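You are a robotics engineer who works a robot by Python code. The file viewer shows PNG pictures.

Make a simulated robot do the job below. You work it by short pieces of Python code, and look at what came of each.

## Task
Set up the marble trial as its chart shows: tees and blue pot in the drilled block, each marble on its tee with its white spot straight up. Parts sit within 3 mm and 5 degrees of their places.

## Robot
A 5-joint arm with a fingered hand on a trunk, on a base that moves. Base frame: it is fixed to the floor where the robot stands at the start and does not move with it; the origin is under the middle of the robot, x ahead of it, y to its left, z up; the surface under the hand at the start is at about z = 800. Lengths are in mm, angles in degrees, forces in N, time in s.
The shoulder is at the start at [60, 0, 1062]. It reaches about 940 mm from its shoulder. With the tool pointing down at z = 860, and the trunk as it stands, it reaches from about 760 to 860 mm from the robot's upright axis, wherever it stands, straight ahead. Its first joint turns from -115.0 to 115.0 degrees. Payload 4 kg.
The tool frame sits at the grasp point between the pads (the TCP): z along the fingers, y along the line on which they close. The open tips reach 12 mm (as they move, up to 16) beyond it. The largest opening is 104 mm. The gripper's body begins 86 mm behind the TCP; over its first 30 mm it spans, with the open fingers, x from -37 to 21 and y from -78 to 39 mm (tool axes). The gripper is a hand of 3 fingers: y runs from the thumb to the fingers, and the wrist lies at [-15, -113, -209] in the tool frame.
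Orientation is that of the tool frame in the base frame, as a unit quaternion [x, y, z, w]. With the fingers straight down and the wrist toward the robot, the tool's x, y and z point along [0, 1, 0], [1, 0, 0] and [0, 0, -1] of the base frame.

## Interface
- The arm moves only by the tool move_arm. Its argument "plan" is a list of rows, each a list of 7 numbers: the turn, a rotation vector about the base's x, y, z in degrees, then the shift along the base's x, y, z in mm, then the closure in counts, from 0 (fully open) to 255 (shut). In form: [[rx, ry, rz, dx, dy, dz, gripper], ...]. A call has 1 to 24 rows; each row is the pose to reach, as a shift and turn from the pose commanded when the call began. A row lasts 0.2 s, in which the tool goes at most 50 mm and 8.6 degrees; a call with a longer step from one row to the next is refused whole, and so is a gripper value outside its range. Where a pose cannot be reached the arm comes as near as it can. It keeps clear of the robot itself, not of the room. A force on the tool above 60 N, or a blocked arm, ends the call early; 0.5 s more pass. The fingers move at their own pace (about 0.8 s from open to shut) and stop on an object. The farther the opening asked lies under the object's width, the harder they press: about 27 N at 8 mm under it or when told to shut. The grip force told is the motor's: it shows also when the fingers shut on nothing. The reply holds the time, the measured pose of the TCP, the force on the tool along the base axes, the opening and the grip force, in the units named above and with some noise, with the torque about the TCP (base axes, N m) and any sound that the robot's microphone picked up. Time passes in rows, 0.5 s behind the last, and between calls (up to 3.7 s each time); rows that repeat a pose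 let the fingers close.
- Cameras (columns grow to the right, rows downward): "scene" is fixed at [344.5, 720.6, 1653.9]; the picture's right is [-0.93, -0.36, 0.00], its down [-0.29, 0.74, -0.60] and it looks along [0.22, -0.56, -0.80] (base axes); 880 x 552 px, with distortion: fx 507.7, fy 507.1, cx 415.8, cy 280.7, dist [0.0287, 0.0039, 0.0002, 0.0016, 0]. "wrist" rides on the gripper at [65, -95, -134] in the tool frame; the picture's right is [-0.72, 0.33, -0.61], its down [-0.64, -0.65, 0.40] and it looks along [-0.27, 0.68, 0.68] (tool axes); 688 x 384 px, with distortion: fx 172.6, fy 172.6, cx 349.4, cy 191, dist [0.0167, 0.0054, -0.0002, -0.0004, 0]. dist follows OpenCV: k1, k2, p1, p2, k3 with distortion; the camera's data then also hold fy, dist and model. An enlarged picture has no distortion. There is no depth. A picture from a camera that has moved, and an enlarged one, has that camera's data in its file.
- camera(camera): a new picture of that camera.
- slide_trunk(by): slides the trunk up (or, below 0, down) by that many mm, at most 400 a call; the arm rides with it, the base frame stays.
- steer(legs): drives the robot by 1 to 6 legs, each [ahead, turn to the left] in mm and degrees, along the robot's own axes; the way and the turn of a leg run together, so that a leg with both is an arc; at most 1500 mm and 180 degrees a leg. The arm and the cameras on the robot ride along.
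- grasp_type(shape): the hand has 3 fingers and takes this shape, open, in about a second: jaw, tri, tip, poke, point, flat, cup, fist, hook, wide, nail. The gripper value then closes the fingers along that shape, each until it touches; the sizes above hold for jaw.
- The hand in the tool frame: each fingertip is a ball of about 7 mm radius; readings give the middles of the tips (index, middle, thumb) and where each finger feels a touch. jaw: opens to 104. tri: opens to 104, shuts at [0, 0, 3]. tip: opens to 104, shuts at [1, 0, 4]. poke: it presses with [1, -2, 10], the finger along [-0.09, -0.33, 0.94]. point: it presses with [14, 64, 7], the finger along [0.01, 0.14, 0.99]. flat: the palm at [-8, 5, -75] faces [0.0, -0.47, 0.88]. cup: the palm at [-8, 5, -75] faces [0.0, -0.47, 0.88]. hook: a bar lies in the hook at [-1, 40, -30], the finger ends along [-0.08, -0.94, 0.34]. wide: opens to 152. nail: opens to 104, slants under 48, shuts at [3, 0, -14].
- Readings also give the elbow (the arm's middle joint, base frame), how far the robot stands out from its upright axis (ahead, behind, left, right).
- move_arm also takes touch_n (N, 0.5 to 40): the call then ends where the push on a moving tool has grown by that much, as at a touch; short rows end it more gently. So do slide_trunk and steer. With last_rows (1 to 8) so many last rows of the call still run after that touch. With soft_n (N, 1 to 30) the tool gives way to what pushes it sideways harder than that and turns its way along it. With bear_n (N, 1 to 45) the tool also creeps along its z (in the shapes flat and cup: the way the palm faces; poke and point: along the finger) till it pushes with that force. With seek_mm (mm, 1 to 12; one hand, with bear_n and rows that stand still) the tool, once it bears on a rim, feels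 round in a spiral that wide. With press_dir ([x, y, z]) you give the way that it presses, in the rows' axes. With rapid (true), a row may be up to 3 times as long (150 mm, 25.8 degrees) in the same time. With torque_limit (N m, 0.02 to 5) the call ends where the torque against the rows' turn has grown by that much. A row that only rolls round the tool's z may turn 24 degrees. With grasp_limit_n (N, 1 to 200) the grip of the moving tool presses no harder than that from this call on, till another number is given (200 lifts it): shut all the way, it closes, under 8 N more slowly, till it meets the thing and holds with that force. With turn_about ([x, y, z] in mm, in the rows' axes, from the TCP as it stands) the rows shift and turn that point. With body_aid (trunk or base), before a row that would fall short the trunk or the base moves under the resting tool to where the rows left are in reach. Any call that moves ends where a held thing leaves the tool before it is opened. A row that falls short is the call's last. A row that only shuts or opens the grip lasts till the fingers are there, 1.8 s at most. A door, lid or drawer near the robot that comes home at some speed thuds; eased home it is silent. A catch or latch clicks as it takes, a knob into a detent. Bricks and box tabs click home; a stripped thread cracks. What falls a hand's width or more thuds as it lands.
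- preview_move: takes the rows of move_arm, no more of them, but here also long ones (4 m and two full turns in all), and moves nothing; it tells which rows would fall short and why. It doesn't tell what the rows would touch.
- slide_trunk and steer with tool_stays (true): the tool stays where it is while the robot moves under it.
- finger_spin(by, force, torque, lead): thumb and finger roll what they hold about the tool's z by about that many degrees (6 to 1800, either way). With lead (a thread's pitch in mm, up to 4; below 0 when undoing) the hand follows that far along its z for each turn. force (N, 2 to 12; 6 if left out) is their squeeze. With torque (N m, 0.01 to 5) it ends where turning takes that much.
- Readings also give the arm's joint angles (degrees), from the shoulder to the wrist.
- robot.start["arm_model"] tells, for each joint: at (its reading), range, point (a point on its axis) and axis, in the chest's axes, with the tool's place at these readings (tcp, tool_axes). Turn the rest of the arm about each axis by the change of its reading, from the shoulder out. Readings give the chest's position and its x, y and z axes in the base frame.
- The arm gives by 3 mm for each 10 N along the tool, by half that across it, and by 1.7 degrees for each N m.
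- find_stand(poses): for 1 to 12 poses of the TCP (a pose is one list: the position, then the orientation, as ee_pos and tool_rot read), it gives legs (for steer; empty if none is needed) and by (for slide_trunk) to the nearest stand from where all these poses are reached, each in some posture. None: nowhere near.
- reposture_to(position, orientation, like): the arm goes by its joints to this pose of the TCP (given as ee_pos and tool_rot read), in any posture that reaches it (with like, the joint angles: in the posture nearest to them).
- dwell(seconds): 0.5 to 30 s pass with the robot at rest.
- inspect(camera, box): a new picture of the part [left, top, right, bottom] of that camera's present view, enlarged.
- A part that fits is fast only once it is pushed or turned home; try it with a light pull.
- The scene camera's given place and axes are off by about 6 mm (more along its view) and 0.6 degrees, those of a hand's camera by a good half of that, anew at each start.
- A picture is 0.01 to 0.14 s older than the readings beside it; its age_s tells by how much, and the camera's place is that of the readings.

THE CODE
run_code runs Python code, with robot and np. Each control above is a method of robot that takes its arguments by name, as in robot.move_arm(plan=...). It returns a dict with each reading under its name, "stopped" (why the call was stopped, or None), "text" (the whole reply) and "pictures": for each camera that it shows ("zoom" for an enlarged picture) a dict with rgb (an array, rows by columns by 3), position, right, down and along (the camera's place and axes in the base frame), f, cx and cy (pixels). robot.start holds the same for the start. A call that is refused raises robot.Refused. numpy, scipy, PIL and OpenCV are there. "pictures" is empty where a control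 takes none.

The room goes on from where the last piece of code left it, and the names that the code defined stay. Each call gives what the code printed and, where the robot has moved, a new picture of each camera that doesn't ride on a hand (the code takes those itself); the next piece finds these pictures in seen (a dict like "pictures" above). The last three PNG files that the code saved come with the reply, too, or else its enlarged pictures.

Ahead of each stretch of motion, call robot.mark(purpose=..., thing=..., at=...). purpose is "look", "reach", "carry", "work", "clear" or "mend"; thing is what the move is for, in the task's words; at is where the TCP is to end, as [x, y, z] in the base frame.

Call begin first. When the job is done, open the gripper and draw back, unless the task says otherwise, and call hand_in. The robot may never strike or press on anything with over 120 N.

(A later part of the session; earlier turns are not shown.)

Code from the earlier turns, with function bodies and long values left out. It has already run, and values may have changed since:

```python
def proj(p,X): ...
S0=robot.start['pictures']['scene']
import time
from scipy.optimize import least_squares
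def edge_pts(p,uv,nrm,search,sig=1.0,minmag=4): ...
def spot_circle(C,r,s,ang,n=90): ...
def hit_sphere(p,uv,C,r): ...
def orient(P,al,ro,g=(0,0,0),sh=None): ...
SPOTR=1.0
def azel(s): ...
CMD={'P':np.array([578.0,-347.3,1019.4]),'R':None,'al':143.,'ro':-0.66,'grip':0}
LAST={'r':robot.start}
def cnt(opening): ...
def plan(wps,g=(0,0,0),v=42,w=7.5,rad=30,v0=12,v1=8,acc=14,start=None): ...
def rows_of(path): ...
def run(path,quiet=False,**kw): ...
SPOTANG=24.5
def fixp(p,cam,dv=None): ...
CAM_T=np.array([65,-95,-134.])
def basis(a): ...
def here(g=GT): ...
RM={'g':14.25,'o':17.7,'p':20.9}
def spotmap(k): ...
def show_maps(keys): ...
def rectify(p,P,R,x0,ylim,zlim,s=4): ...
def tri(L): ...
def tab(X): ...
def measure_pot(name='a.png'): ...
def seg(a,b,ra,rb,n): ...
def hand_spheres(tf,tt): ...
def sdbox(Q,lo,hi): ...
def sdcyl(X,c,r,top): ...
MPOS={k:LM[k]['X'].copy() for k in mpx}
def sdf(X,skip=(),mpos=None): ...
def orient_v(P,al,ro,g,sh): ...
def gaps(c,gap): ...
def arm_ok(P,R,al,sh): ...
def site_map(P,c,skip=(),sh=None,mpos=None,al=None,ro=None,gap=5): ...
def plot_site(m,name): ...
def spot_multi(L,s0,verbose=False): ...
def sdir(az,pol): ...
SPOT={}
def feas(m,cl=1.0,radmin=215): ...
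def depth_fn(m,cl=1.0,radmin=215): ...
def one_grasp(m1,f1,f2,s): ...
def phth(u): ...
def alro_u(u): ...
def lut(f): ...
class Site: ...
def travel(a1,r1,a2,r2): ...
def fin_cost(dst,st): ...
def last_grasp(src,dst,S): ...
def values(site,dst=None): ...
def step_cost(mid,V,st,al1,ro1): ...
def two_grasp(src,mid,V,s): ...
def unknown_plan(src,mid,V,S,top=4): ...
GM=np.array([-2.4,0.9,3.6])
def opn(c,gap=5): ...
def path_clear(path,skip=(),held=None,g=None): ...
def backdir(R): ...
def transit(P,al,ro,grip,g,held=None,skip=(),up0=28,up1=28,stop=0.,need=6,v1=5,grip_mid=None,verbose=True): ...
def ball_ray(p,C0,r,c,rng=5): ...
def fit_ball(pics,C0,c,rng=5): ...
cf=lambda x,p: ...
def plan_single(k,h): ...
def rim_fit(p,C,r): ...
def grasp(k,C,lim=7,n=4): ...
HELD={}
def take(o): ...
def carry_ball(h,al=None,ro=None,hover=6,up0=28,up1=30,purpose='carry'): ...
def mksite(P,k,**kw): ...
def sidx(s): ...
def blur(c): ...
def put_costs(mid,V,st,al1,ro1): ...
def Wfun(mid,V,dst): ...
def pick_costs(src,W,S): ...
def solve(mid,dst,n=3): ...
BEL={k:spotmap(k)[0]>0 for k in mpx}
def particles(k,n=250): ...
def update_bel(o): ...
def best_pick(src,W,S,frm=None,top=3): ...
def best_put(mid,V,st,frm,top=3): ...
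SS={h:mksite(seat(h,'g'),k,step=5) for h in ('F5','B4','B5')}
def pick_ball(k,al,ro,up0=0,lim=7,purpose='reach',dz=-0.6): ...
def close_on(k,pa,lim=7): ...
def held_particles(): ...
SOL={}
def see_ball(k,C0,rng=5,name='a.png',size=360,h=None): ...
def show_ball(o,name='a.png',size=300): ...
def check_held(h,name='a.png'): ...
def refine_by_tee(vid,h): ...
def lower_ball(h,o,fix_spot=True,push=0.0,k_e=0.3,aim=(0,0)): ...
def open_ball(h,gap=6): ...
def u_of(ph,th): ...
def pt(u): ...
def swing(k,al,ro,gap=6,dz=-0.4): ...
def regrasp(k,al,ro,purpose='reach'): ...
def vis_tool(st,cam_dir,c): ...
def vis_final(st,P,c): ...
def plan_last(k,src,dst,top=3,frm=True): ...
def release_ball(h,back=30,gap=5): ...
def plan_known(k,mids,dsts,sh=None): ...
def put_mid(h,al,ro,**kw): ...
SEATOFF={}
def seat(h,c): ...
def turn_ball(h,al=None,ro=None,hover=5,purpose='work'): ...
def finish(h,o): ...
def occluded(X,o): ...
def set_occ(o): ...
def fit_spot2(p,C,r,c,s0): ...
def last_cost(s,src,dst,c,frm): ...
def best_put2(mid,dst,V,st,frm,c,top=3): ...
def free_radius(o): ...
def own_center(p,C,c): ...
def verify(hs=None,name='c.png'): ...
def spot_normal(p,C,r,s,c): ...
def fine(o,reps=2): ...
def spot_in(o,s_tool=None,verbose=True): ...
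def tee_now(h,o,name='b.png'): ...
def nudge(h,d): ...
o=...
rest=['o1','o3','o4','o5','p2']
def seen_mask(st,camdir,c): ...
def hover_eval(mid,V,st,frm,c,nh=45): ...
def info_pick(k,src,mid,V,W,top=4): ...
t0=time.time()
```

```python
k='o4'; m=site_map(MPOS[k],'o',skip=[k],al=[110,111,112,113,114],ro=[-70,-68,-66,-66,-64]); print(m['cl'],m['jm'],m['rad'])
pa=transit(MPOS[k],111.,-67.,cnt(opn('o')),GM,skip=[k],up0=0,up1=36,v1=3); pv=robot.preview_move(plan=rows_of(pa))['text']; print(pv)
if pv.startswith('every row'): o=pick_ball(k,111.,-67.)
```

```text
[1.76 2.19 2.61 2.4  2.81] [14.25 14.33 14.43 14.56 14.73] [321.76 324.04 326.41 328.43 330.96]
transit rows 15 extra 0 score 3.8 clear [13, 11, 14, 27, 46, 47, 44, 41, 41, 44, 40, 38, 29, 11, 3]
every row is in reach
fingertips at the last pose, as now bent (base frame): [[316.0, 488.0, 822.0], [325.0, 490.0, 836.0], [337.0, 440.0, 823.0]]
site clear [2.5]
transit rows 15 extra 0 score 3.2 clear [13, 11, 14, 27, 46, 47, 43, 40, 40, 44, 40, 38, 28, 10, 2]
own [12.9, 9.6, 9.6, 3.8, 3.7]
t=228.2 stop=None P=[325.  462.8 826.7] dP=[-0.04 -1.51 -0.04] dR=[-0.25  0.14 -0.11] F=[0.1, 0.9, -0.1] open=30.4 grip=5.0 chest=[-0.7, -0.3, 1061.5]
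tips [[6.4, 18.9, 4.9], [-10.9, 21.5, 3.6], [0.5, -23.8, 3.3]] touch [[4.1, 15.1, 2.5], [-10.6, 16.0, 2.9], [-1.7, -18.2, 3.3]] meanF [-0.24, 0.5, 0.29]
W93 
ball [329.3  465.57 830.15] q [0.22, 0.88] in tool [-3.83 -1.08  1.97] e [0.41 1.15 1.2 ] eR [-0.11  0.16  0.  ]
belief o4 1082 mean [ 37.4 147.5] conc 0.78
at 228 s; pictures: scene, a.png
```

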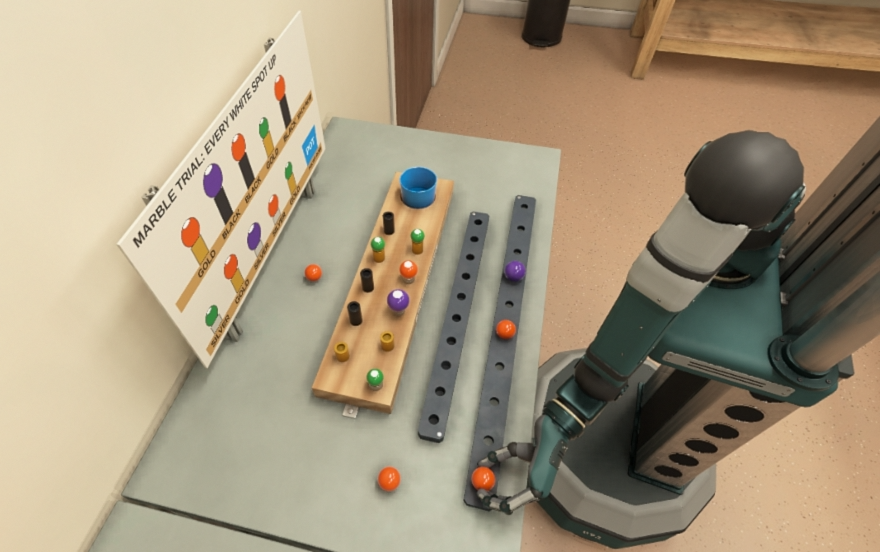

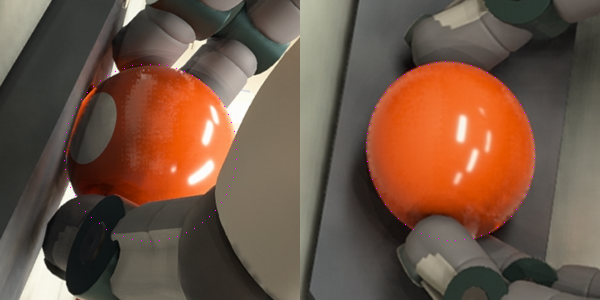

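```python
def classify(rgb,c):
    rgb=np.asarray(rgb,float); R,G,B=rgb[...,0],rgb[...,1],rgb[...,2]; mx=rgb.max(-1); mn=rgb.min(-1); sat=(mx-mn)/(mx+1)
    body={'g':(G>R*1.35)&(G>B*1.35),'o':(R>G*1.7)&(R>B*2.2),'p':(B>G*1.45)&(R>G*1.15)}[c]&(mx>30)
    return body,(sat<0.36)&(mx>45)&~body&(R>=B*0.95)
def fit_spot2(p,C,r,c,s0):
    s=np.array(s0,float)/np.linalg.norm(s0); o=p['position']; rgb=np.asarray(p['rgb']); H,W=rgb.shape[:2]; sc=p['f']*r/((C-o)@p['along'])/80; ch={'g':0,'o':2,'p':1}[c]
    def at(U): return rgb[np.clip(np.round(U[:,1]).astype(int),0,H-1),np.clip(np.round(U[:,0]).astype(int),0,W-1)]
    for se in (14*sc,8*sc,4,2.5):
        X=spot_circle(C,r*SPOTR,s,SPOTANG); V=o-X; V/=np.linalg.norm(V,axis=1)[:,None]; vis=((((X-C)/r)*V).sum(1)>0.15)&~occluded(X,o)
        uv=proj(p,X); out=proj(p,spot_circle(C,r*SPOTR,s,SPOTANG+1))-uv; tg=np.roll(uv,-1,0)-np.roll(uv,1,0); n=np.c_[tg[:,1],-tg[:,0]]; n/=np.linalg.norm(n,axis=1)[:,None]
        n*=np.sign((n*out).sum(1))[:,None]
        E,ok=edge_pts(p,uv,n,max(se,2.5),minmag=5); ins=at(E-2.5*n).astype(float); ous=at(E+3*n).astype(float)
        ok&=vis&classify(ous,c)[0]&~classify(ins,c)[0]&(ins[:,ch]>ous[:,ch]*1.5)&(ins.sum(1)>ous.sum(1)*1.1)
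        if ok.sum()<8: return s,SPOTANG,0.
        N,hit=hit_sphere(p,E[ok],C,r*SPOTR); N=N[hit]
        if len(N)<8: return s,SPOTANG,0.
        e1,e2,_=basis(s+[1e-3,0,0]); sv=lambda x:(s+x[0]*e1+x[1]*e2)/np.linalg.norm(s+x[0]*e1+x[1]*e2)
        f=lambda x:np.degrees(np.arccos(np.clip(N@sv(x),-1,1)))-SPOTANG
        so=least_squares(f,[0,0],loss='cauchy',f_scale=0.7); res=f(so.x); s=sv(so.x)
    return s,SPOTANG,float((abs(res)<1.2).sum()/90)
s=spot_in(o); show_ball(o,size=400); print(azel(s),o['R'].T@s,phth(o['R'].T@s))
SPOT['o4']=s; HELD['s']=o['R'].T@s
for dst in ('F2','B1'): print(dst,'direct',SS[dst].f(HELD['s']))
for mid,dst in (('F2','F2'),('B2','F2'),('B1','B1')): print(mid,dst); best_put2(SS[mid],SS[dst],SOL[mid,dst][0],HELD['s'],(CMD['al'],CMD['ro']),'o',2)
```

```text
numpy/_core/_methods.py:222: RuntimeWarning: Degrees of freedom <= 0 for slice
  ret = _var(a, axis=axis, dtype=dtype, out=out, ddof=ddof,
numpy/_core/_methods.py:180: RuntimeWarning: invalid value encountered in divide
  arrmean = um.true_divide(arrmean, div, out=arrmean,
numpy/_core/_methods.py:214: RuntimeWarning: invalid value encountered in scalar divide
  ret = ret.dtype.type(ret / rcount)
    rim fit [-133.   141.1] q 0.62
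[-133.   141.1] [ 0.94 -0.34 -0.1 ] [ 84. -20.]
F2 direct -29.49289382081962
B1 direct -24.521119764564965
F2 F2
   put 136.0 -14.0 [-10.   6.] d 29 spot [151.7  95.5] grip [-47.  15.] d 16 final [51.  9.] d 14 cost 104
   put 128.0 -14.0 [-11.  14.] d 21 spot [150.8  99.5] grip [-53.  15.] d 16 final [51. 12.] d 15 cost 105
B2 F2
   put 124.0 -26.0 [-22.  15.] d 20 spot [153.3 109.8] grip [-61.   7.] d 9 final [50.  9.] d 14 cost 104
   put 136.0 -14.0 [-10.   6.] d 29 spot [145.9  95.5] grip [-47.  15.] d 13 final [51.  9.] d 14 cost 104
B1 B1
   put 124.0 -26.0 [-22.  15.] d 20 spot [159.6 109.8] grip [-58.  10.] d 12 final [53.  6.] d 15 cost 103
   put 124.0 -30.0 [-25.  14.] d 19 spot [162.9 112.4] grip [-61.   7.] d 11 final [52.  6.] d 15 cost 103
at 228 s; pictures: a.png
```

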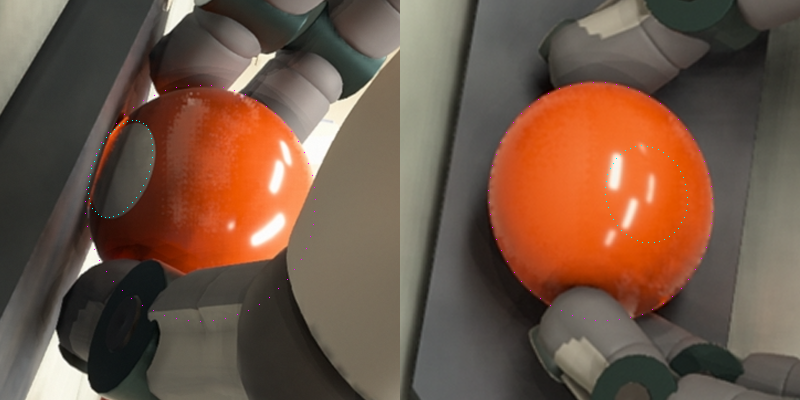

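```python
import warnings; warnings.filterwarnings('ignore')
for al,ro in ((140,10),(146,10),(150,20),(136,0)):
    R=orient(seat('F2','o'),al,ro,GM)[0]; t,i,sf=last_cost(R@HELD['s'],SS['F2'],SS['F2'],'o',(al,ro))
    print(al,ro,'d',SS['F2'].f(R[2]).round(),azel(R@HELD['s']),'grip',phth(SS['F2'].u[i]),SS['F2'].d[i].round(),'final',phth(sf),SS['F2'].f(sf).round(),round(t))
HELD['g']=0.5*(HELD['g']+GM)
o=put_mid('F2',143.,10.)
al,ro,c_=plan_last('o4',SS['F2'],SS['F2']); print(site_map(MPOS['o4'],'o',skip=['o4'],al=al,ro=ro)['cl'])
```

```text
140 10 d 32.0 [132.3  79.2] grip [-26.   9.] 24.0 final [55. 18.] 13.0 83
146 10 d 26.0 [131.1  77.9] grip [-24.  10.] 24.0 final [57. 17.] 13.0 82
150 20 d 21.0 [121.2  72.2] grip [-11. -17.] 13.0 final [53. 18.] 14.0 83
136 0 d 29.0 [140.6  86.7] grip [-34.   9.] 24.0 final [55. 16.] 14.0 76
place at F2 143.0 10.0 [ 6. -0.] clear [11.94] jm [38.47]
transit rows 18 extra 0 score 4.8 clear [4, 18, 29, 34, 39, 37, 39, 43, 47, 51, 38, 31, 30, 29, 25, 25, 13, 5]
t=232.2 stop=None P=[554.1 308.  895.3] dP=[-0.59  0.83 -0.12] dR=[ 0.08 -0.24  0.1 ] F=[-0.2, 0.3, -0.7] open=30.4 grip=5.0 chest=[-0.6, -0.3, 1061.5]
tips [[6.4, 18.9, 4.9], [-10.9, 21.5, 3.6], [0.5, -23.8, 3.3]] touch [[4.3, 15.4, 3.1], [-10.4, 16.0, 2.9], [-1.1, -18.3, 2.5]]
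W94 o5(-0.2,0.6 r17.76 q1.0) tB1(0.1,0.2 r7.48 q1.0) tB3(0.0,-0.1 r7.37 q1.0) tB5(-0.3,-0.4 r7.17 q0.8)
ball [556.22 303.32 893.03] q [0.38, 0.51] in tool [-4.64 -0.73  2.7 ] e [0.6  0.45 0.77] eR [ 0.02 -0.32  0.04]
    rim fit [132.6  77.6] q 0.99 | ellipse cam0 [132.2  77.2] used 0.78 view 51 | ellipse cam1 [132.2  76.6] used 1.00 view 47
off seat [ 0.59 -1.2   6.7 ] spot [132.3  76.9] predicted [131.9  78.7]
t=233.2 stop=None P=[556.1 309.1 888.9] dP=[1.95 0.63 0.2 ] dR=[ 0.14 -0.16  0.12] F=[-1.0, 0.5, 1.0] open=30.5 grip=4.8 chest=[-0.7, -0.4, 1061.6]
W95 o5(-0.3,-0.1 r17.69 q1.0) tB1(-0.7,-0.0 r7.44 q1.0) tB3(-0.7,0.3 r7.36 q0.8)
ball [555.4  305.01 886.8 ] q [0.39, 0.51] in tool [-4.47 -1.08  2.18] e [0.69 0.86 0.72] eR [-0.02 -0.18 -0.06]
    rim fit [132.8  77.6] q 0.89 | ellipse cam0 [132.2  77.5] used 0.74 view 51 | ellipse cam1 [132.2  77.1] used 0.96 view 48
off seat [-0.23  0.49  0.47] spot [132.3  77.2] predicted [132.3  76.8]
t=234.3 stop=None P=[556.2 309.1 888.9] dP=[2.05 0.63 0.2 ] dR=[ 0.14 -0.16  0.12] F=[0.0, 1.0, 1.3] open=44.5 grip=0.1 chest=[-0.7, -0.3, 1061.5]
W96 o5(-0.4,-0.2 r17.69 q1.0) tB1(-0.8,-0.0 r7.43 q1.0) tB3(-0.9,0.4 r7.35 q0.8)
ball [555.27 304.64 886.43] q [0.47, 0.59] in tool [-4.84 -1.48  2.49] e [0.8  0.96 0.7 ] eR [-0.01 -0.19 -0.05]
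    rim fit [132.7  77.7] q 0.76 | ellipse cam0 [132.5  77.3] used 0.76 view 51 | ellipse cam1 [132.9  76.9] used 1.00 view 48
open o4 F2 off seat [-0.36  0.12  0.1 ] spot [132.8  77.1] predicted [132.3  76.8]
   grip 124.0 -30.0 [-25.  14.] d 19 -> place [55. 16.] d 14 cost 71 vis [0.6 1. ]
   grip 136.0 -34.0 [-23.   2.] d 27 -> place [54. 16.] d 14 cost 74 vis [0.6 1. ]
   grip 120.0 -30.0 [-27.  17.] d 17 -> place [54. 17.] d 14 cost 75 vis [0.6 1. ]
[7.95]
at 234 s; pictures: scene, a.png, b.png
```

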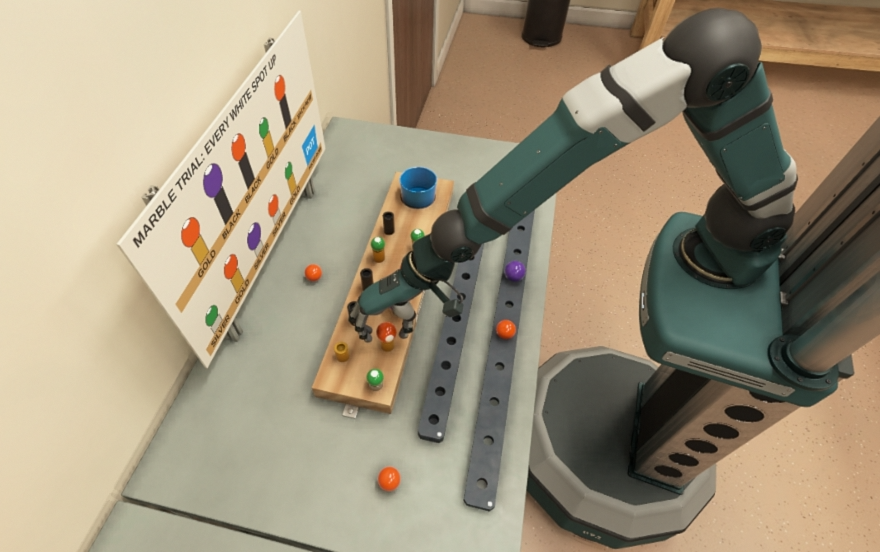

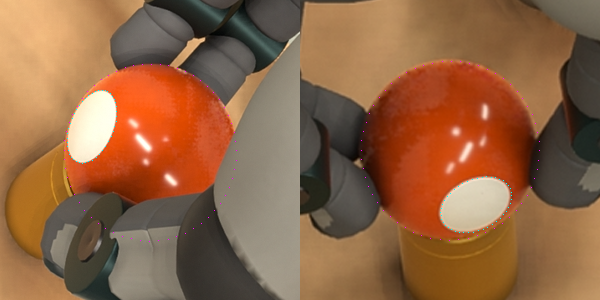

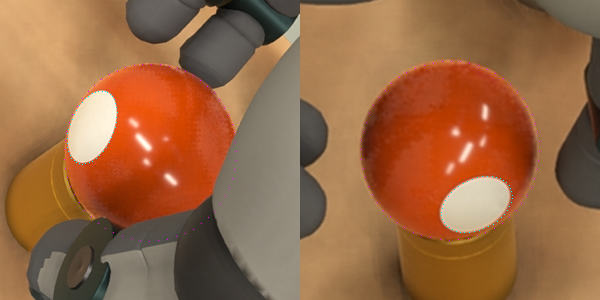

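```python
def try_grips(k,h,L):
    m=site_map(MPOS[k],k[0],skip=[k],al=[a for a,b in L],ro=[b for a,b in L])
    for i,(a,b) in enumerate(L):
        st=m['R'][i].T@SPOT[k]; a2,r2=alro_u(st); m2=site_map(seat(h,k[0]),k[0],skip=[k],al=a2,ro=r2)
        print((a,b),phth(m['u'][i]),'clear %.1f'%m['cl'][i],'-> final',phth(st),'clear %.1f'%m2['cl'][0],'jm %.0f'%min(m['jm'][i],m2['jm'][0]),np.round(vis_final(st,seat(h,k[0]),k[0]),1))
try_grips('o4','F2',[(128,-40),(126,-46),(130,-34)])
SEATOFF['F2']=np.array([-0.25,0.1,0.05]); MPOS['o4']=seat('F2','o')
o=regrasp('o4',128.,-42.)
o=finish('F2',turn_ball('F2'))
```

```text
(128, -40) [-31.   6.] clear 10.4 -> final [48. 22.] clear 7.0 jm 18 [0.6 1. ]
(126, -46) [-36.   5.] clear 10.4 -> final [42. 26.] clear 5.4 jm 18 [0.5 1. ]
(130, -34) [-26.   7.] clear 10.4 -> final [53. 18.] clear 8.7 jm 18 [0.6 1. ]
swing rows 11 back,bend (4, 0) score 1.2 [16, 17, 17, 18, 18, 17, 17, 17, 16, 15, 14] own 3.7
t=238.6 stop=None P=[549.9 305.5 887.6] dP=[-1.24  0.22 -0.06] dR=[ 0.24  0.04 -0.15] F=[-0.3, 1.0, 0.3] open=30.5 grip=5.1 chest=[-0.6, -0.3, 1061.5]
tips [[5.7, 20.0, 3.8], [-10.7, 22.1, 4.2], [0.2, -24.5, 2.9]] touch [[4.2, 16.0, 3.8], [-9.9, 16.9, 3.1], [-1.2, -17.6, 3.4]] meanF [0.17, 0.02, 0.09]
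W97 o5(-1.2,1.0 r17.73 q1.0)
ball [555.58 303.9  886.5 ] q [0.23, 0.23] in tool [-4.27  0.05  4.05] e [-0.87  0.87  0.02] eR [ 0.35  0.01 -0.21]
    rim fit [132.2  76.1] q 0.63 | ellipse cam0 [132.6  75.9] used 0.73 view 58
turn at F2 105.88104895996045 42.74339130078144 [45. 24.] clear [6.73] jm [18.24]
turn rows 16 (8, 0) score 2.0 [2, 4, 5, 6, 7, 7, 7, 7, 7, 7, 7, 7, 6, 5, 4, 4]
t=242.1 stop=None P=[551.7 304.6 896.4] dP=[-1.32 -0.46 -0.35] dR=[-0.27 -0.16  0.1 ] F=[0.0, -0.5, -0.4] open=30.5 grip=4.6 chest=[-0.5, -0.3, 1061.5]
W98 o5(1.3,-1.1 r17.63 q1.0) tB1(-0.1,-0.8 r7.25 q1.0)
tee outline shift [-0.1   0.13 -0.09] q 0.48
ball [554.69 304.32 891.85] q [0.39, 0.5] in tool [-3.86 -0.81  3.48] e [ 0.38 -0.3   0.18] eR [-0.24 -0.05 -0.06]
    rim fit [8.8 0.5] q 1.00 | ellipse cam0 [-147.6    0.3] used 0.91 view 58 | ellipse cam1 [14.   0.4] used 1.00 view 32
off seat [-0.69 -0.3   5.47] spot [-136.1    0.1] predicted [101.6   0.2]
t=243.1 stop=None P=[552.9 305.  890.1] dP=[-0.81 -0.25 -0.75] dR=[-0.09 -0.19  0.15] F=[0.6, -0.2, 1.9] open=29.4 grip=7.4 chest=[-0.8, -0.4, 1061.6]
W99 o5(-0.3,1.1 r17.76 q1.0) tB1(0.7,0.9 r7.31 q1.0)
tee outline shift [-0.22  0.05 -0.28] q 0.38
ball [555.48 304.69 886.62] q [0.42, 0.56] in tool [-3.68  0.11  3.74] e [-0.42 -0.32  0.52] eR [-0.06 -0.34 -0.04]
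    rim fit [24.6  0.9] q 1.00 | ellipse cam0 [58.6  0.6] used 0.90 view 59 | ellipse cam1 [44.4  1.3] used 0.98 view 31
off seat [0.11 0.07 0.24] spot [53.   0.7] predicted [-148.4    0.3]
clear [ 9.   9.  11.4 18.9 29.7]
t=245.3 stop=None P=[540.6 297.9 916.4] dP=[-0.59 -0.39 -0.81] dR=[-0.21 -0.13 -0.01] F=[-0.7, 0.6, 0.6] open=42.4 grip=0.0 chest=[-0.7, -0.4, 1061.5]
W100 o5(-0.2,-1.7 r17.64 q1.0) tB1(-1.0,-1.2 r7.29 q1.0)
ball [555.39 304.67 886.37] q [0.36, 0.8] in tool [-17.34  -0.12  29.3 ] e [ 0.04 -0.28 -0.61] eR [-0.15 -0.17 -0.02]
    rim fit [18.   1.3] q 1.00 | ellipse cam1 [62.6  1.2] used 1.00 view 32
RESULT o4 F2 off seat [ 0.01  0.05 -0.01] spot [52.1  1.2]
at 245 s; pictures: scene, a.png
```

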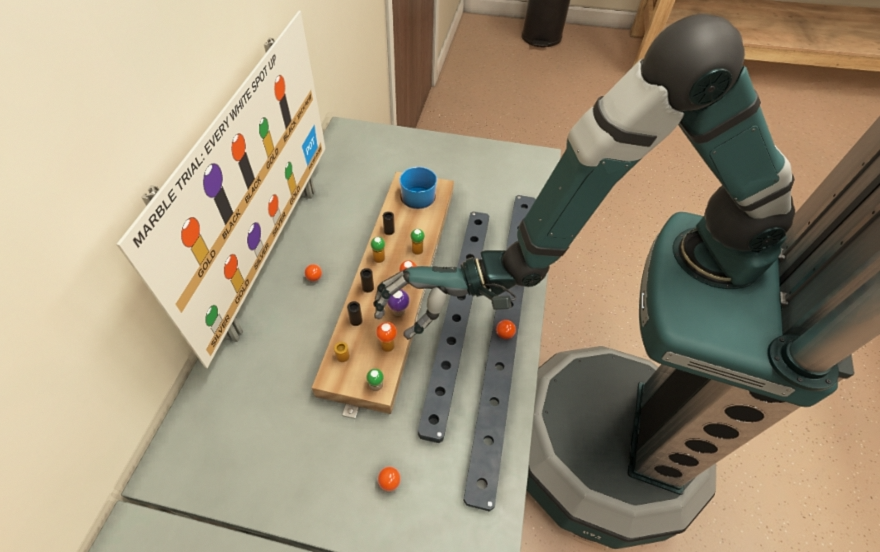

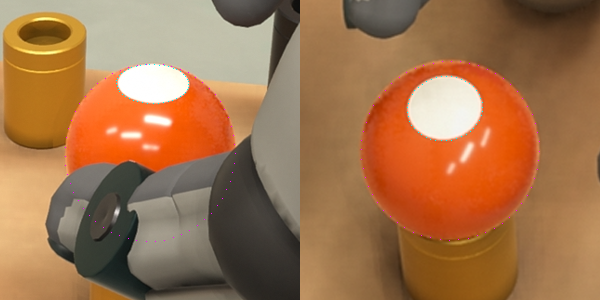

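```python
def prep(k,mids,dsts):
    BEL[k]=spotmap(k)[0]>0; S=particles(k); print('candidates',azel(S.mean(0)),round(float(np.linalg.norm(S.mean(0))),2))
    src=mksite(MPOS[k],k,step=5,sh=None); SS.clear(); SOL.clear()
    for h in set(mids)|set(dsts): SS[h]=mksite(seat(h,k[0]),k,step=5)
    for dst in dsts:
        for mid in mids:
            if mid in dsts and mid!=dst: continue
            SOL[mid,dst]=solve(SS[mid],SS[dst]); print(' via',mid,'to',dst); info_pick(k,src,SS[mid],*SOL[mid,dst],top=3)
    return src
src=prep('o5',['B1','B2','B3'],['B1']); show_maps(['o5','o1'])
```

```text
candidates [ 63.4 155. ] 0.75
 via B1 to B1
   pick 120.0 -54.0 [-45.   6.] d 7 cost 869 seen 0.12 then hover 114.0 54.0 [49. 11.] seen 0.51
   pick 120.0 -66.0 [-52.  -1.] d 4 cost 873 seen 0.12 then hover 112.0 70.0 [61.  2.] seen 0.59
   pick 112.0 54.0 [50. 12.] d 8 cost 878 seen 0.00 then hover 170.0 50.0 [  9. -30.] seen 0.06
 via B2 to B1
   pick 120.0 -54.0 [-45.   6.] d 7 cost 732 seen 0.12 then hover 96.0 78.0 [78.  6.] seen 0.69
   pick 120.0 -66.0 [-52.  -1.] d 4 cost 736 seen 0.12 then hover 98.0 78.0 [76.  5.] seen 0.72
   pick 124.0 -54.0 [-42.   3.] d 10 cost 740 seen 0.09 then hover 96.0 78.0 [78.  6.] seen 0.68
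 via B3 to B1
   pick 120.0 -54.0 [-45.   6.] d 7 cost 730 seen 0.12 then hover 96.0 78.0 [78.  6.] seen 0.69
   pick 120.0 -66.0 [-52.  -1.] d 4 cost 735 seen 0.12 then hover 96.0 70.0 [73. 12.] seen 0.69
   pick 124.0 -54.0 [-42.   3.] d 10 cost 736 seen 0.09 then hover 96.0 70.0 [73. 12.] seen 0.64
o5 views 31 cand 1432 [ 64.9 156.2] polar range [ 94. 179.]
o1 views 53 cand 1181 [  1.1 137.6] polar range [ 76. 179.]
at 245 s; pictures: a.png
```

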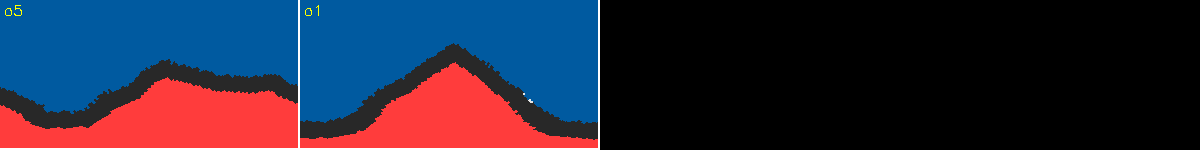

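```python
print(site_map(MPOS['o5'],'o',skip=['o5'],al=[120,119,118],ro=[-58,-62,-64])['cl'])
o=pick_ball('o5',119.,-62.,dz=-0.6)
def next_move(mids,dst):
    st=held_particles(); c=HELD['k'][0]; frm=(CMD['al'],CMD['ro'])
    if len(st)==1:
        print('spot in tool',phth(st[0]),'direct',{h:round(float(SS[h].f(st[0]))) for h in SS})
        for mid in mids:
            print(mid,dst); res=best_put2(SS[mid],SS[dst],SOL[mid,dst][0],st[0],frm,c,2)
            if res is None: best_put(SS[mid],SOL[mid,dst][0],st,frm,2)
    else:
        for mid in mids:
            for t,j,f in hover_eval(SS[mid],SOL[mid,dst][0],st,frm,c)[:3]: print('  hover',mid,SS[mid].al[j],SS[mid].ro[j],phth(SS[mid].u[j]),'d %.0f cost %.0f seen %.2f'%(SS[mid].d[j],t,f))
next_move(['B2','B3'],'B1')
```

```text
[5.48 4.52 4.13]
site clear [4.52]
transit rows 19 extra 0 score 0.7 clear [11, 7, 7, 12, 23, 21, 18, 20, 27, 31, 30, 30, 32, 30, 31, 35, 31, 12, 4]
own [15.2, 13.9, 10.7, 4.0, 3.7]
t=250.9 stop=None P=[462.1 512.2 816.9] dP=[-0.96  0.45 -0.7 ] dR=[-0.03  0.09  0.06] F=[0.2, -0.5, 0.6] open=27.8 grip=4.7 chest=[-0.7, -0.3, 1061.5]
tips [[6.1, 18.5, 4.4], [-11.0, 19.7, 3.7], [0.3, -25.4, 2.8]] touch [[3.5, 14.2, 4.3], [-9.6, 15.1, 3.9], [-0.3, -19.2, 3.6]] meanF [0.06, -0.43, -0.04]
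W101 
ball [467.07 512.37 817.89] q [0.12, 0.26] in tool [-2.07 -1.07  3.07] e [0.21 1.1  0.69] eR [ 0.19  0.11 -0.01]
belief o5 1152 mean [ 47.6 146.6] conc 0.80
  hover B2 96.0 70.0 [73. 12.] d 5 cost 721 seen 0.70
  hover B2 96.0 78.0 [78.  6.] d 4 cost 722 seen 0.72
  hover B2 104.0 70.0 [67.  7.] d 13 cost 726 seen 0.63
  hover B3 96.0 70.0 [73. 12.] d 5 cost 716 seen 0.68
  hover B3 96.0 78.0 [78.  6.] d 4 cost 721 seen 0.70
  hover B3 104.0 70.0 [67.  7.] d 11 cost 722 seen 0.61
at 251 s; pictures: scene, a.png
```

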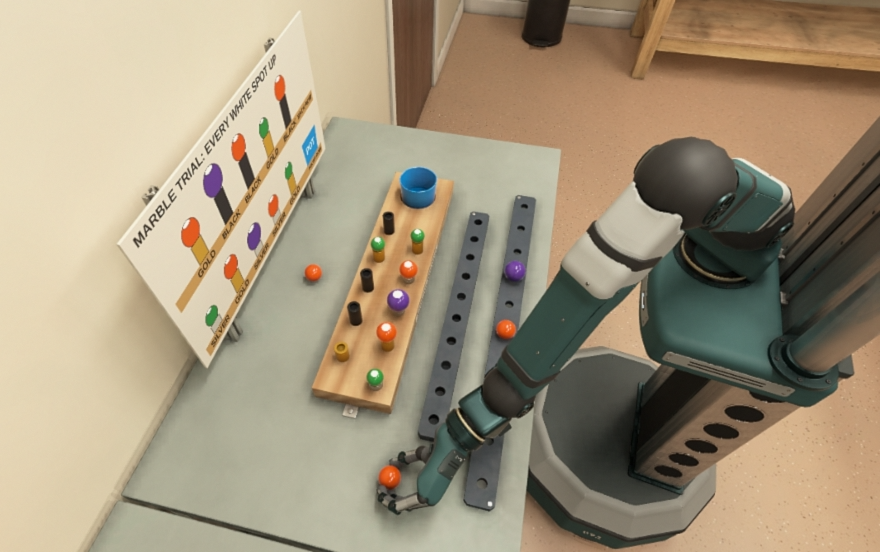

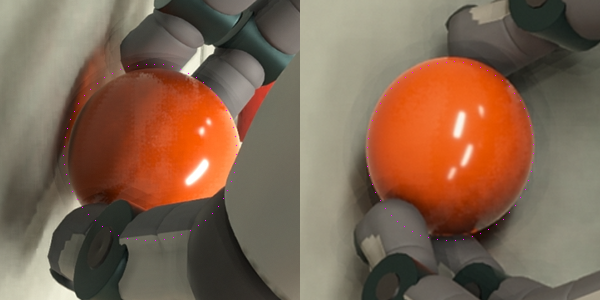

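```python
def g_from_tips(c):
    ft=np.array(LAST['r']['fingertips']); return np.array([-2.6+0.9*(ft[0,1]-ft[1,1]+0.0)*0.8,((ft[0,1]+ft[1,1])/2+ft[2,1])/2+0.9,3.2])
HELD['g']=g_from_tips('o'); print(HELD['g'])
o=carry_ball('B2',98.,72.)
next_move(['B2','B3'],'B1')
```

```text
[-3.46 -2.25  3.2 ]
place at B2 98.0 72.0 [73.  9.] clear [7.93] jm [27.99]
transit rows 24 extra 12 score 5.8 clear [6, 22, 43, 60, 68, 75, 68, 59, 51, 44, 39, 35, 34, 34, 37, 30, 25, 22, 21, 23, 28, 28, 13, 5]
t=256.2 stop=None P=[632.3 273.7 914.5] dP=[0.18 0.48 1.49] dR=[ 0.16 -0.23 -0.04] F=[-0.9, 0.0, 0.0] open=28.5 grip=4.7 chest=[-0.7, -0.3, 1061.5]
tips [[6.1, 18.5, 4.4], [-11.0, 19.7, 3.7], [1.1, -25.3, 2.2]] touch [[4.2, 15.2, 4.3], [-9.1, 14.5, 3.9], [0.3, -19.0, 3.1]]
W102 tB1(-0.9,-0.3 r7.39 q1.0) tB5(-1.3,1.3 r7.19 q0.9)
ball [632.26 274.71 910.23] q [0.59, 0.63] in tool [-2.81 -1.36  2.49] e [ 0.09 -0.24  0.81] eR [ 0.07 -0.18 -0.08]
    rim fit [-114.9  128.8] q 0.22
belief o5 274 mean [ 30.8 112.8] conc 0.93
off seat [ 0.54 -1.01  7.78] spot None predicted None
  hover B2 98.0 78.0 [76.  5.] d 6 cost 816 seen 0.00
  hover B2 96.0 70.0 [73. 12.] d 5 cost 819 seen 0.00
  hover B2 104.0 78.0 [72.  1.] d 11 cost 830 seen 0.00
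  hover B3 96.0 78.0 [78.  6.] d 4 cost 815 seen 0.01
  hover B3 96.0 70.0 [73. 12.] d 5 cost 818 seen 0.00
  hover B3 104.0 -62.0 [-61.  13.] d 10 cost 826 seen 0.00
at 256 s; pictures: scene, a.png
```

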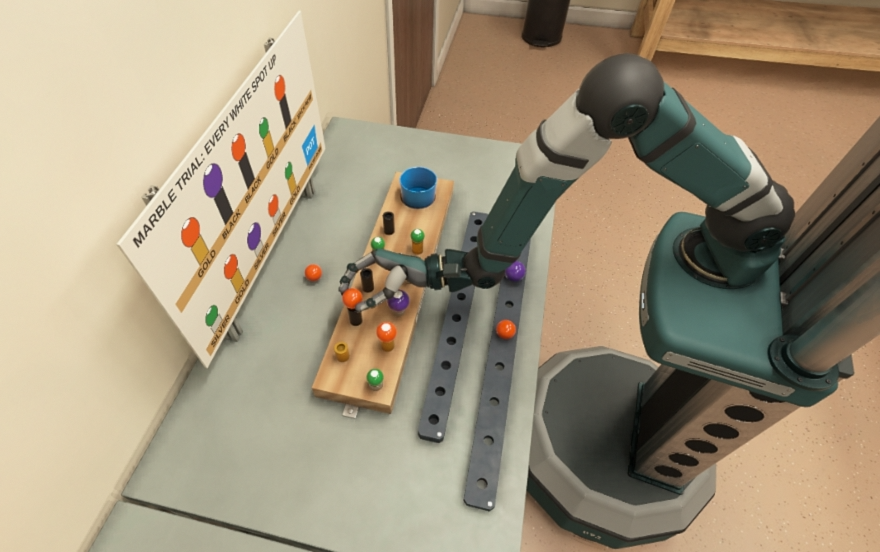

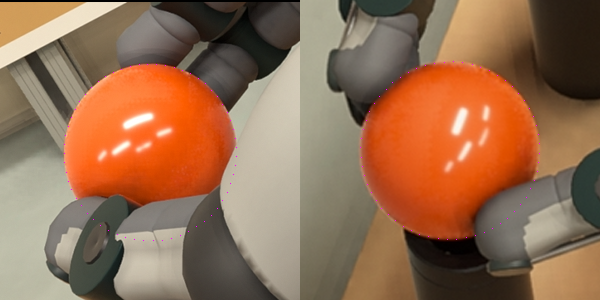

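```python
st=held_particles(); frm=(CMD['al'],CMD['ro'])
sw=st@CMD['R'].T; print('polar pct',np.percentile(np.degrees(np.arccos(sw[:,2])),[5,25,50,75,95]).round(),'az pct',np.percentile(np.degrees(np.arctan2(sw[:,1],sw[:,0])),[5,25,50,75,95]).round())
SS['B5']=mksite(seat('B5','o'),'o5',step=5)
for mid,dst in (('B2','B1'),('B2','B3'),('B3','B3'),('B5','B5')):
    if (mid,dst) not in SOL: SOL[mid,dst]=solve(SS[mid],SS[dst])
    c=np.minimum(put_costs(SS[mid],SOL[mid,dst][0],st,[frm[0]],[frm[1]]),1500); print(mid,dst,'known: mean %.0f'%c.min(1).mean(),'2-grasp share %.2f'%(c.min(1)<680).mean())
    for j in np.argsort(c.mean(0))[:1].tolist()+[int((c<680).mean(0).argmax())]: print('    ',SS[mid].al[j],SS[mid].ro[j],phth(SS[mid].u[j]),'mean %.0f share %.2f'%(c[:,j].mean(),(c[:,j]<680).mean()),azel((st@SS[mid].R[j].T).mean(0)))
```

```text
polar pct [ 85. 100. 114. 124. 134.] az pct [ 5. 18. 30. 44. 63.]
B2 B1 known: mean 784 2-grasp share 0.00
     98.0 78.0 [76.  5.] mean 816 share 0.00 [ 32.2 111.9]
     96.0 38.0 [48. 34.] mean 890 share 0.00 [ 20.8 112.7]
B2 B3 known: mean 709 2-grasp share 0.25
     98.0 74.0 [74.  8.] mean 774 share 0.00 [ 31.1 112.5]
     174.0 -6.0 [ -1. -31.] mean 822 share 0.16 [-85.4 166.2]
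B3 B3 known: mean 710 2-grasp share 0.23
     96.0 70.0 [73. 12.] mean 773 share 0.01 [ 22.8 111.1]
     174.0 -14.0 [ -2. -31.] mean 832 share 0.12 [-83.  165.4]
B5 B5 known: mean 707 2-grasp share 0.24
     96.0 70.0 [73. 12.] mean 773 share 0.02 [  8.1 111.1]
     174.0 -10.0 [ -1. -31.] mean 827 share 0.14 [-102.3  165.8]
at 256 s; pictures: none, as the robot has not moved
```

```python
o=lower_ball('B2',o,fix_spot=False)
if np.linalg.norm(o['d'][:2])<1.6 and abs(o['d'][2])<1.6:
    o=open_ball('B2')
    S=particles('o5'); m=SS['B2']; V=SOL['B2','B1'][0]; out=[]
    for a in np.argsort(np.minimum(pick_costs(m,SOL['B2','B1'][1],S),2000).mean(0))[:40]:
        c=np.minimum(put_costs(m,V,S@m.R[a],[m.al[a]],[m.ro[a]]),1500).mean(0); j=c.argmin(); out.append((c[j]+m.pen[a]+0.5*travel(m.al[a],m.ro[a],CMD['al'],CMD['ro']),a,j))
    for t,a,j in sorted(out)[:5]: print('grip',m.al[a],m.ro[a],phth(m.u[a]),'d %.0f'%m.d[a],'put',m.al[j],m.ro[j],phth(m.u[j]),'d %.0f'%m.d[j],'spot',azel((S@m.R[a]@m.R[j].T).mean(0)),'cost %.0f'%t)
```

```text
t=257.1 stop=None P=[630.3 274.  906.1] dP=[-1.2  -0.13  0.86] dR=[-0.03 -0.24 -0.09] F=[-0.5, -0.3, 1.2] open=28.4 grip=4.9 chest=[-0.7, -0.4, 1061.6]
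W103 tB1(0.7,0.9 r7.42 q1.0) tB5(0.6,0.2 r7.22 q0.8)
ball [631.54 275.73 902.52] q [0.59, 0.63] in tool [-2.54 -1.24  2.3 ] e [-0.01 -0.01  0.55] eR [-0.   -0.17 -0.13]
    rim fit [-114.6  129.7] q 0.22
belief o5 271 mean [ 31.2 113.2] conc 0.93
off seat [-0.18  0.01  0.07] spot None predicted None
t=258.1 stop=None P=[630.3 274.1 905.6] dP=[-1.2  -0.03  0.36] dR=[ 0.04 -0.18 -0.03] F=[1.3, -1.1, 0.0] open=43.8 grip=0.1 chest=[-0.6, -0.3, 1061.5]
W104 tB1(0.8,1.0 r7.43 q1.0) tB5(0.7,0.2 r7.22 q0.9)
ball [631.66 275.81 902.48] q [0.69, 0.83] in tool [-2.07 -1.08  2.12] e [ 0.06  0.13 -0.  ] eR [-0.02 -0.14 -0.12]
belief o5 271 mean [ 31.2 113.2] conc 0.93
open o5 B2 off seat [-0.07  0.09  0.04] spot None predicted None
grip 174.0 38.0 [  4. -32.] d 3 put 98.0 54.0 [60. 22.] d 7 spot [12.7 38. ] cost 544
grip 174.0 34.0 [  4. -32.] d 3 put 98.0 50.0 [57. 25.] d 6 spot [12.6 38. ] cost 548
grip 170.0 50.0 [  9. -30.] d 4 put 96.0 66.0 [70. 15.] d 5 spot [14.4 39.8] cost 551
grip 174.0 26.0 [  3. -32.] d 3 put 96.0 38.0 [48. 34.] d 4 spot [17.9 35.6] cost 553
grip 174.0 30.0 [  4. -32.] d 3 put 98.0 50.0 [57. 25.] d 6 spot [ 7.  38.9] cost 553
at 258 s; pictures: scene, a.png, b.png
```

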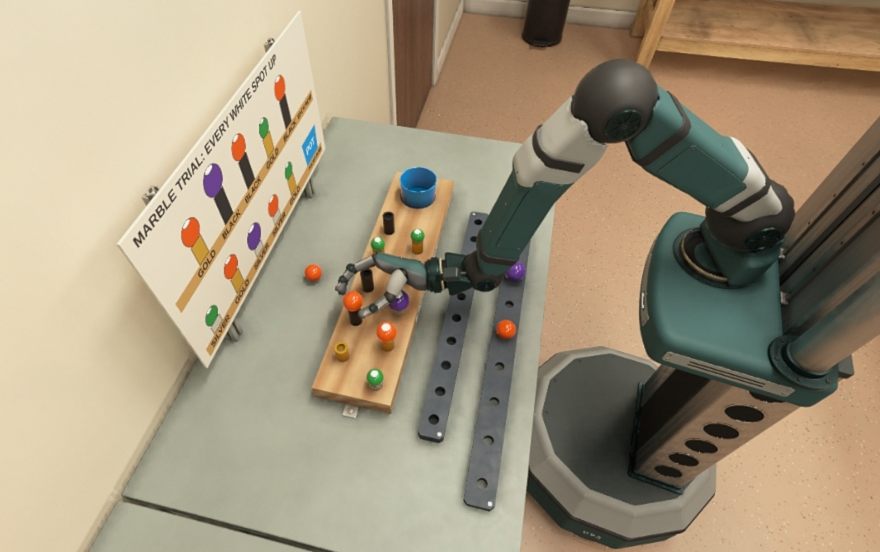

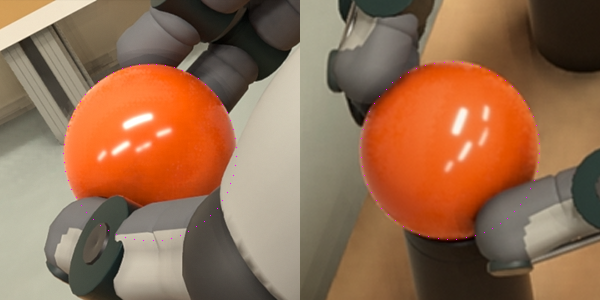

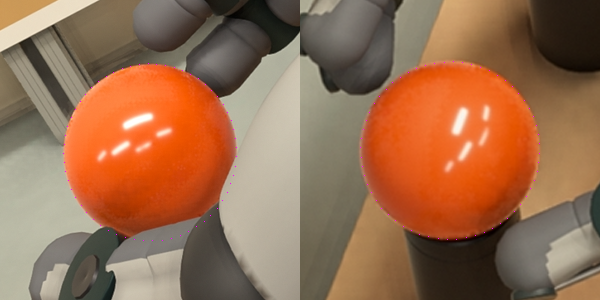

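```python
m=site_map(MPOS['o5'],'o',skip=['o5'],al=[170,171,172],ro=[42,42,42]); print(m['cl'],m['jm'])
o=regrasp('o5',171.,42.)
next_move(['B2','B3'],'B1')
```

```text
[2.26 2.09 1.93] [43.43 41.96 40.45]
swing rows 14 back,bend (4, 0) score 0.3 [10, 15, 15, 15, 14, 13, 12, 12, 11, 10, 8, 7, 7, 6] own 2.8
t=262.8 stop=None P=[632.3 277.3 904. ] dP=[-0.86  0.01 -1.84] dR=[-0.09  0.02  0.05] F=[-0.2, 0.5, 0.5] open=29.8 grip=7.0 chest=[-0.6, -0.3, 1061.5]
tips [[6.2, 21.1, 3.8], [-11.3, 21.5, 2.4], [-0.8, -22.8, 2.6]] touch [[5.1, 17.4, 4.1], [-8.8, 16.8, 3.2], [-0.9, -16.8, 2.8]] meanF [-0.39, 0.09, -0.25]
W105 tB1(-1.0,-0.5 r7.88 q0.8)
ball [631.89 275.13 902.31] q [0.61, 0.51] in tool [-2.5   1.34  3.7 ] e [ 0.07 -0.42  0.58] eR [-0.12 -0.1  -0.04]
belief o5 211 mean [ 36.6 119.1] conc 0.95
  hover B2 96.0 54.0 [62. 24.] d 4 cost 478 seen 1.00
  hover B2 96.0 58.0 [65. 21.] d 5 cost 480 seen 1.00
  hover B2 104.0 54.0 [56. 18.] d 12 cost 483 seen 1.00
  hover B3 96.0 54.0 [62. 24.] d 4 cost 481 seen 1.00
  hover B3 96.0 58.0 [65. 21.] d 5 cost 483 seen 1.00
  hover B3 104.0 50.0 [53. 21.] d 12 cost 485 seen 1.00
at 263 s; pictures: scene, a.png
```

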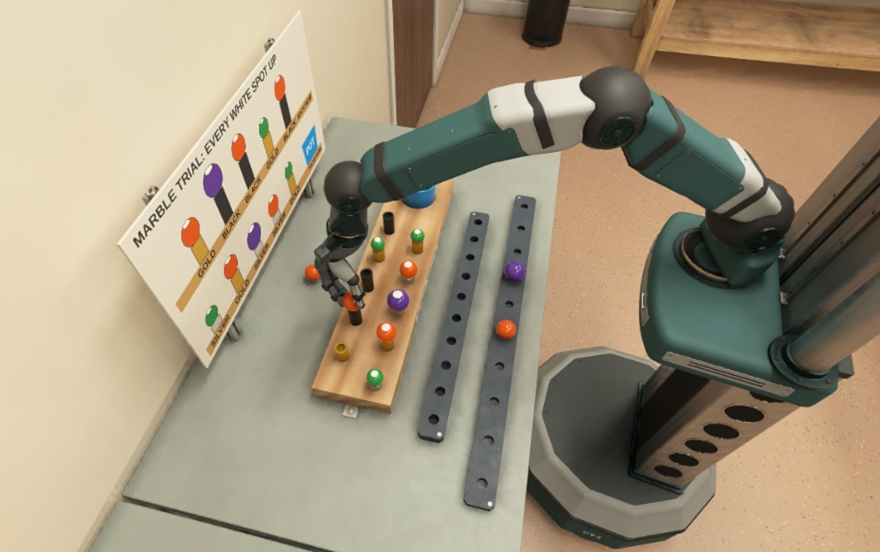

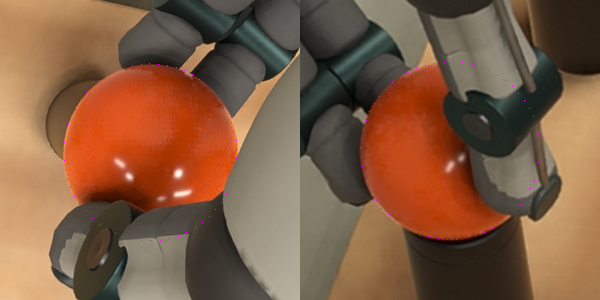

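```python
o=turn_ball('B2',99.,56.)
next_move(['B2'],'B1')
if 's' in o:
    t,i,sf=last_cost(o['s'],SS['B2'],SS['B1'],'o',(CMD['al'],CMD['ro'])); print('as is',t,None if i is None else (phth(SS['B2'].u[i]),SS['B2'].d[i],phth(sf),SS['B1'].f(sf)))
```

```text
turn at B2 99.0 56.0 [61. 20.] clear [7.84] jm [27.59]
turn rows 13 (8, 0) score 1.9 [1, 4, 5, 6, 6, 7, 7, 7, 7, 6, 5, 4, 4]
t=265.7 stop=None P=[628.2 274.4 910.8] dP=[-0.31 -0.47  0.08] dR=[ 0.18 -0.26 -0.02] F=[0.4, 1.1, -1.3] open=29.8 grip=6.7 chest=[-0.5, -0.2, 1061.5]
W106 tB1(1.0,0.0 r7.41 q1.0)
tee outline shift [ 0.34 -0.19  0.45] q 0.39
ball [630.8  275.46 908.07] q [0.09, 0.66] in tool [-1.56  1.2   1.51] e [ 0.35  0.78 -1.11] eR [ 0.15 -0.2  -0.14]
    rim fit [41.4 54.7] q 0.56
off seat [-0.93 -0.26  5.62] spot [41.4 54.7] predicted [41.4 54.7]
spot in tool [121.  32.] direct {'B2': -45, 'B3': -45, 'B1': -61, 'B5': -45}
B2 B1
   put 96.0 66.0 [70. 15.] d 5 spot [33.3 49.4] grip [  4. -32.] d 3 final [35.  8.] d 14 cost 127
   put 96.0 70.0 [73. 12.] d 5 spot [29.4 48.8] grip [  4. -32.] d 3 final [35.  7.] d 15 cost 127
as is 141.06895942430273 (array([  4., -32.]), np.float64(3.095597919342686), array([46.,  6.]), np.float64(9.426937740036653))
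at 266 s; pictures: scene, a.png
```

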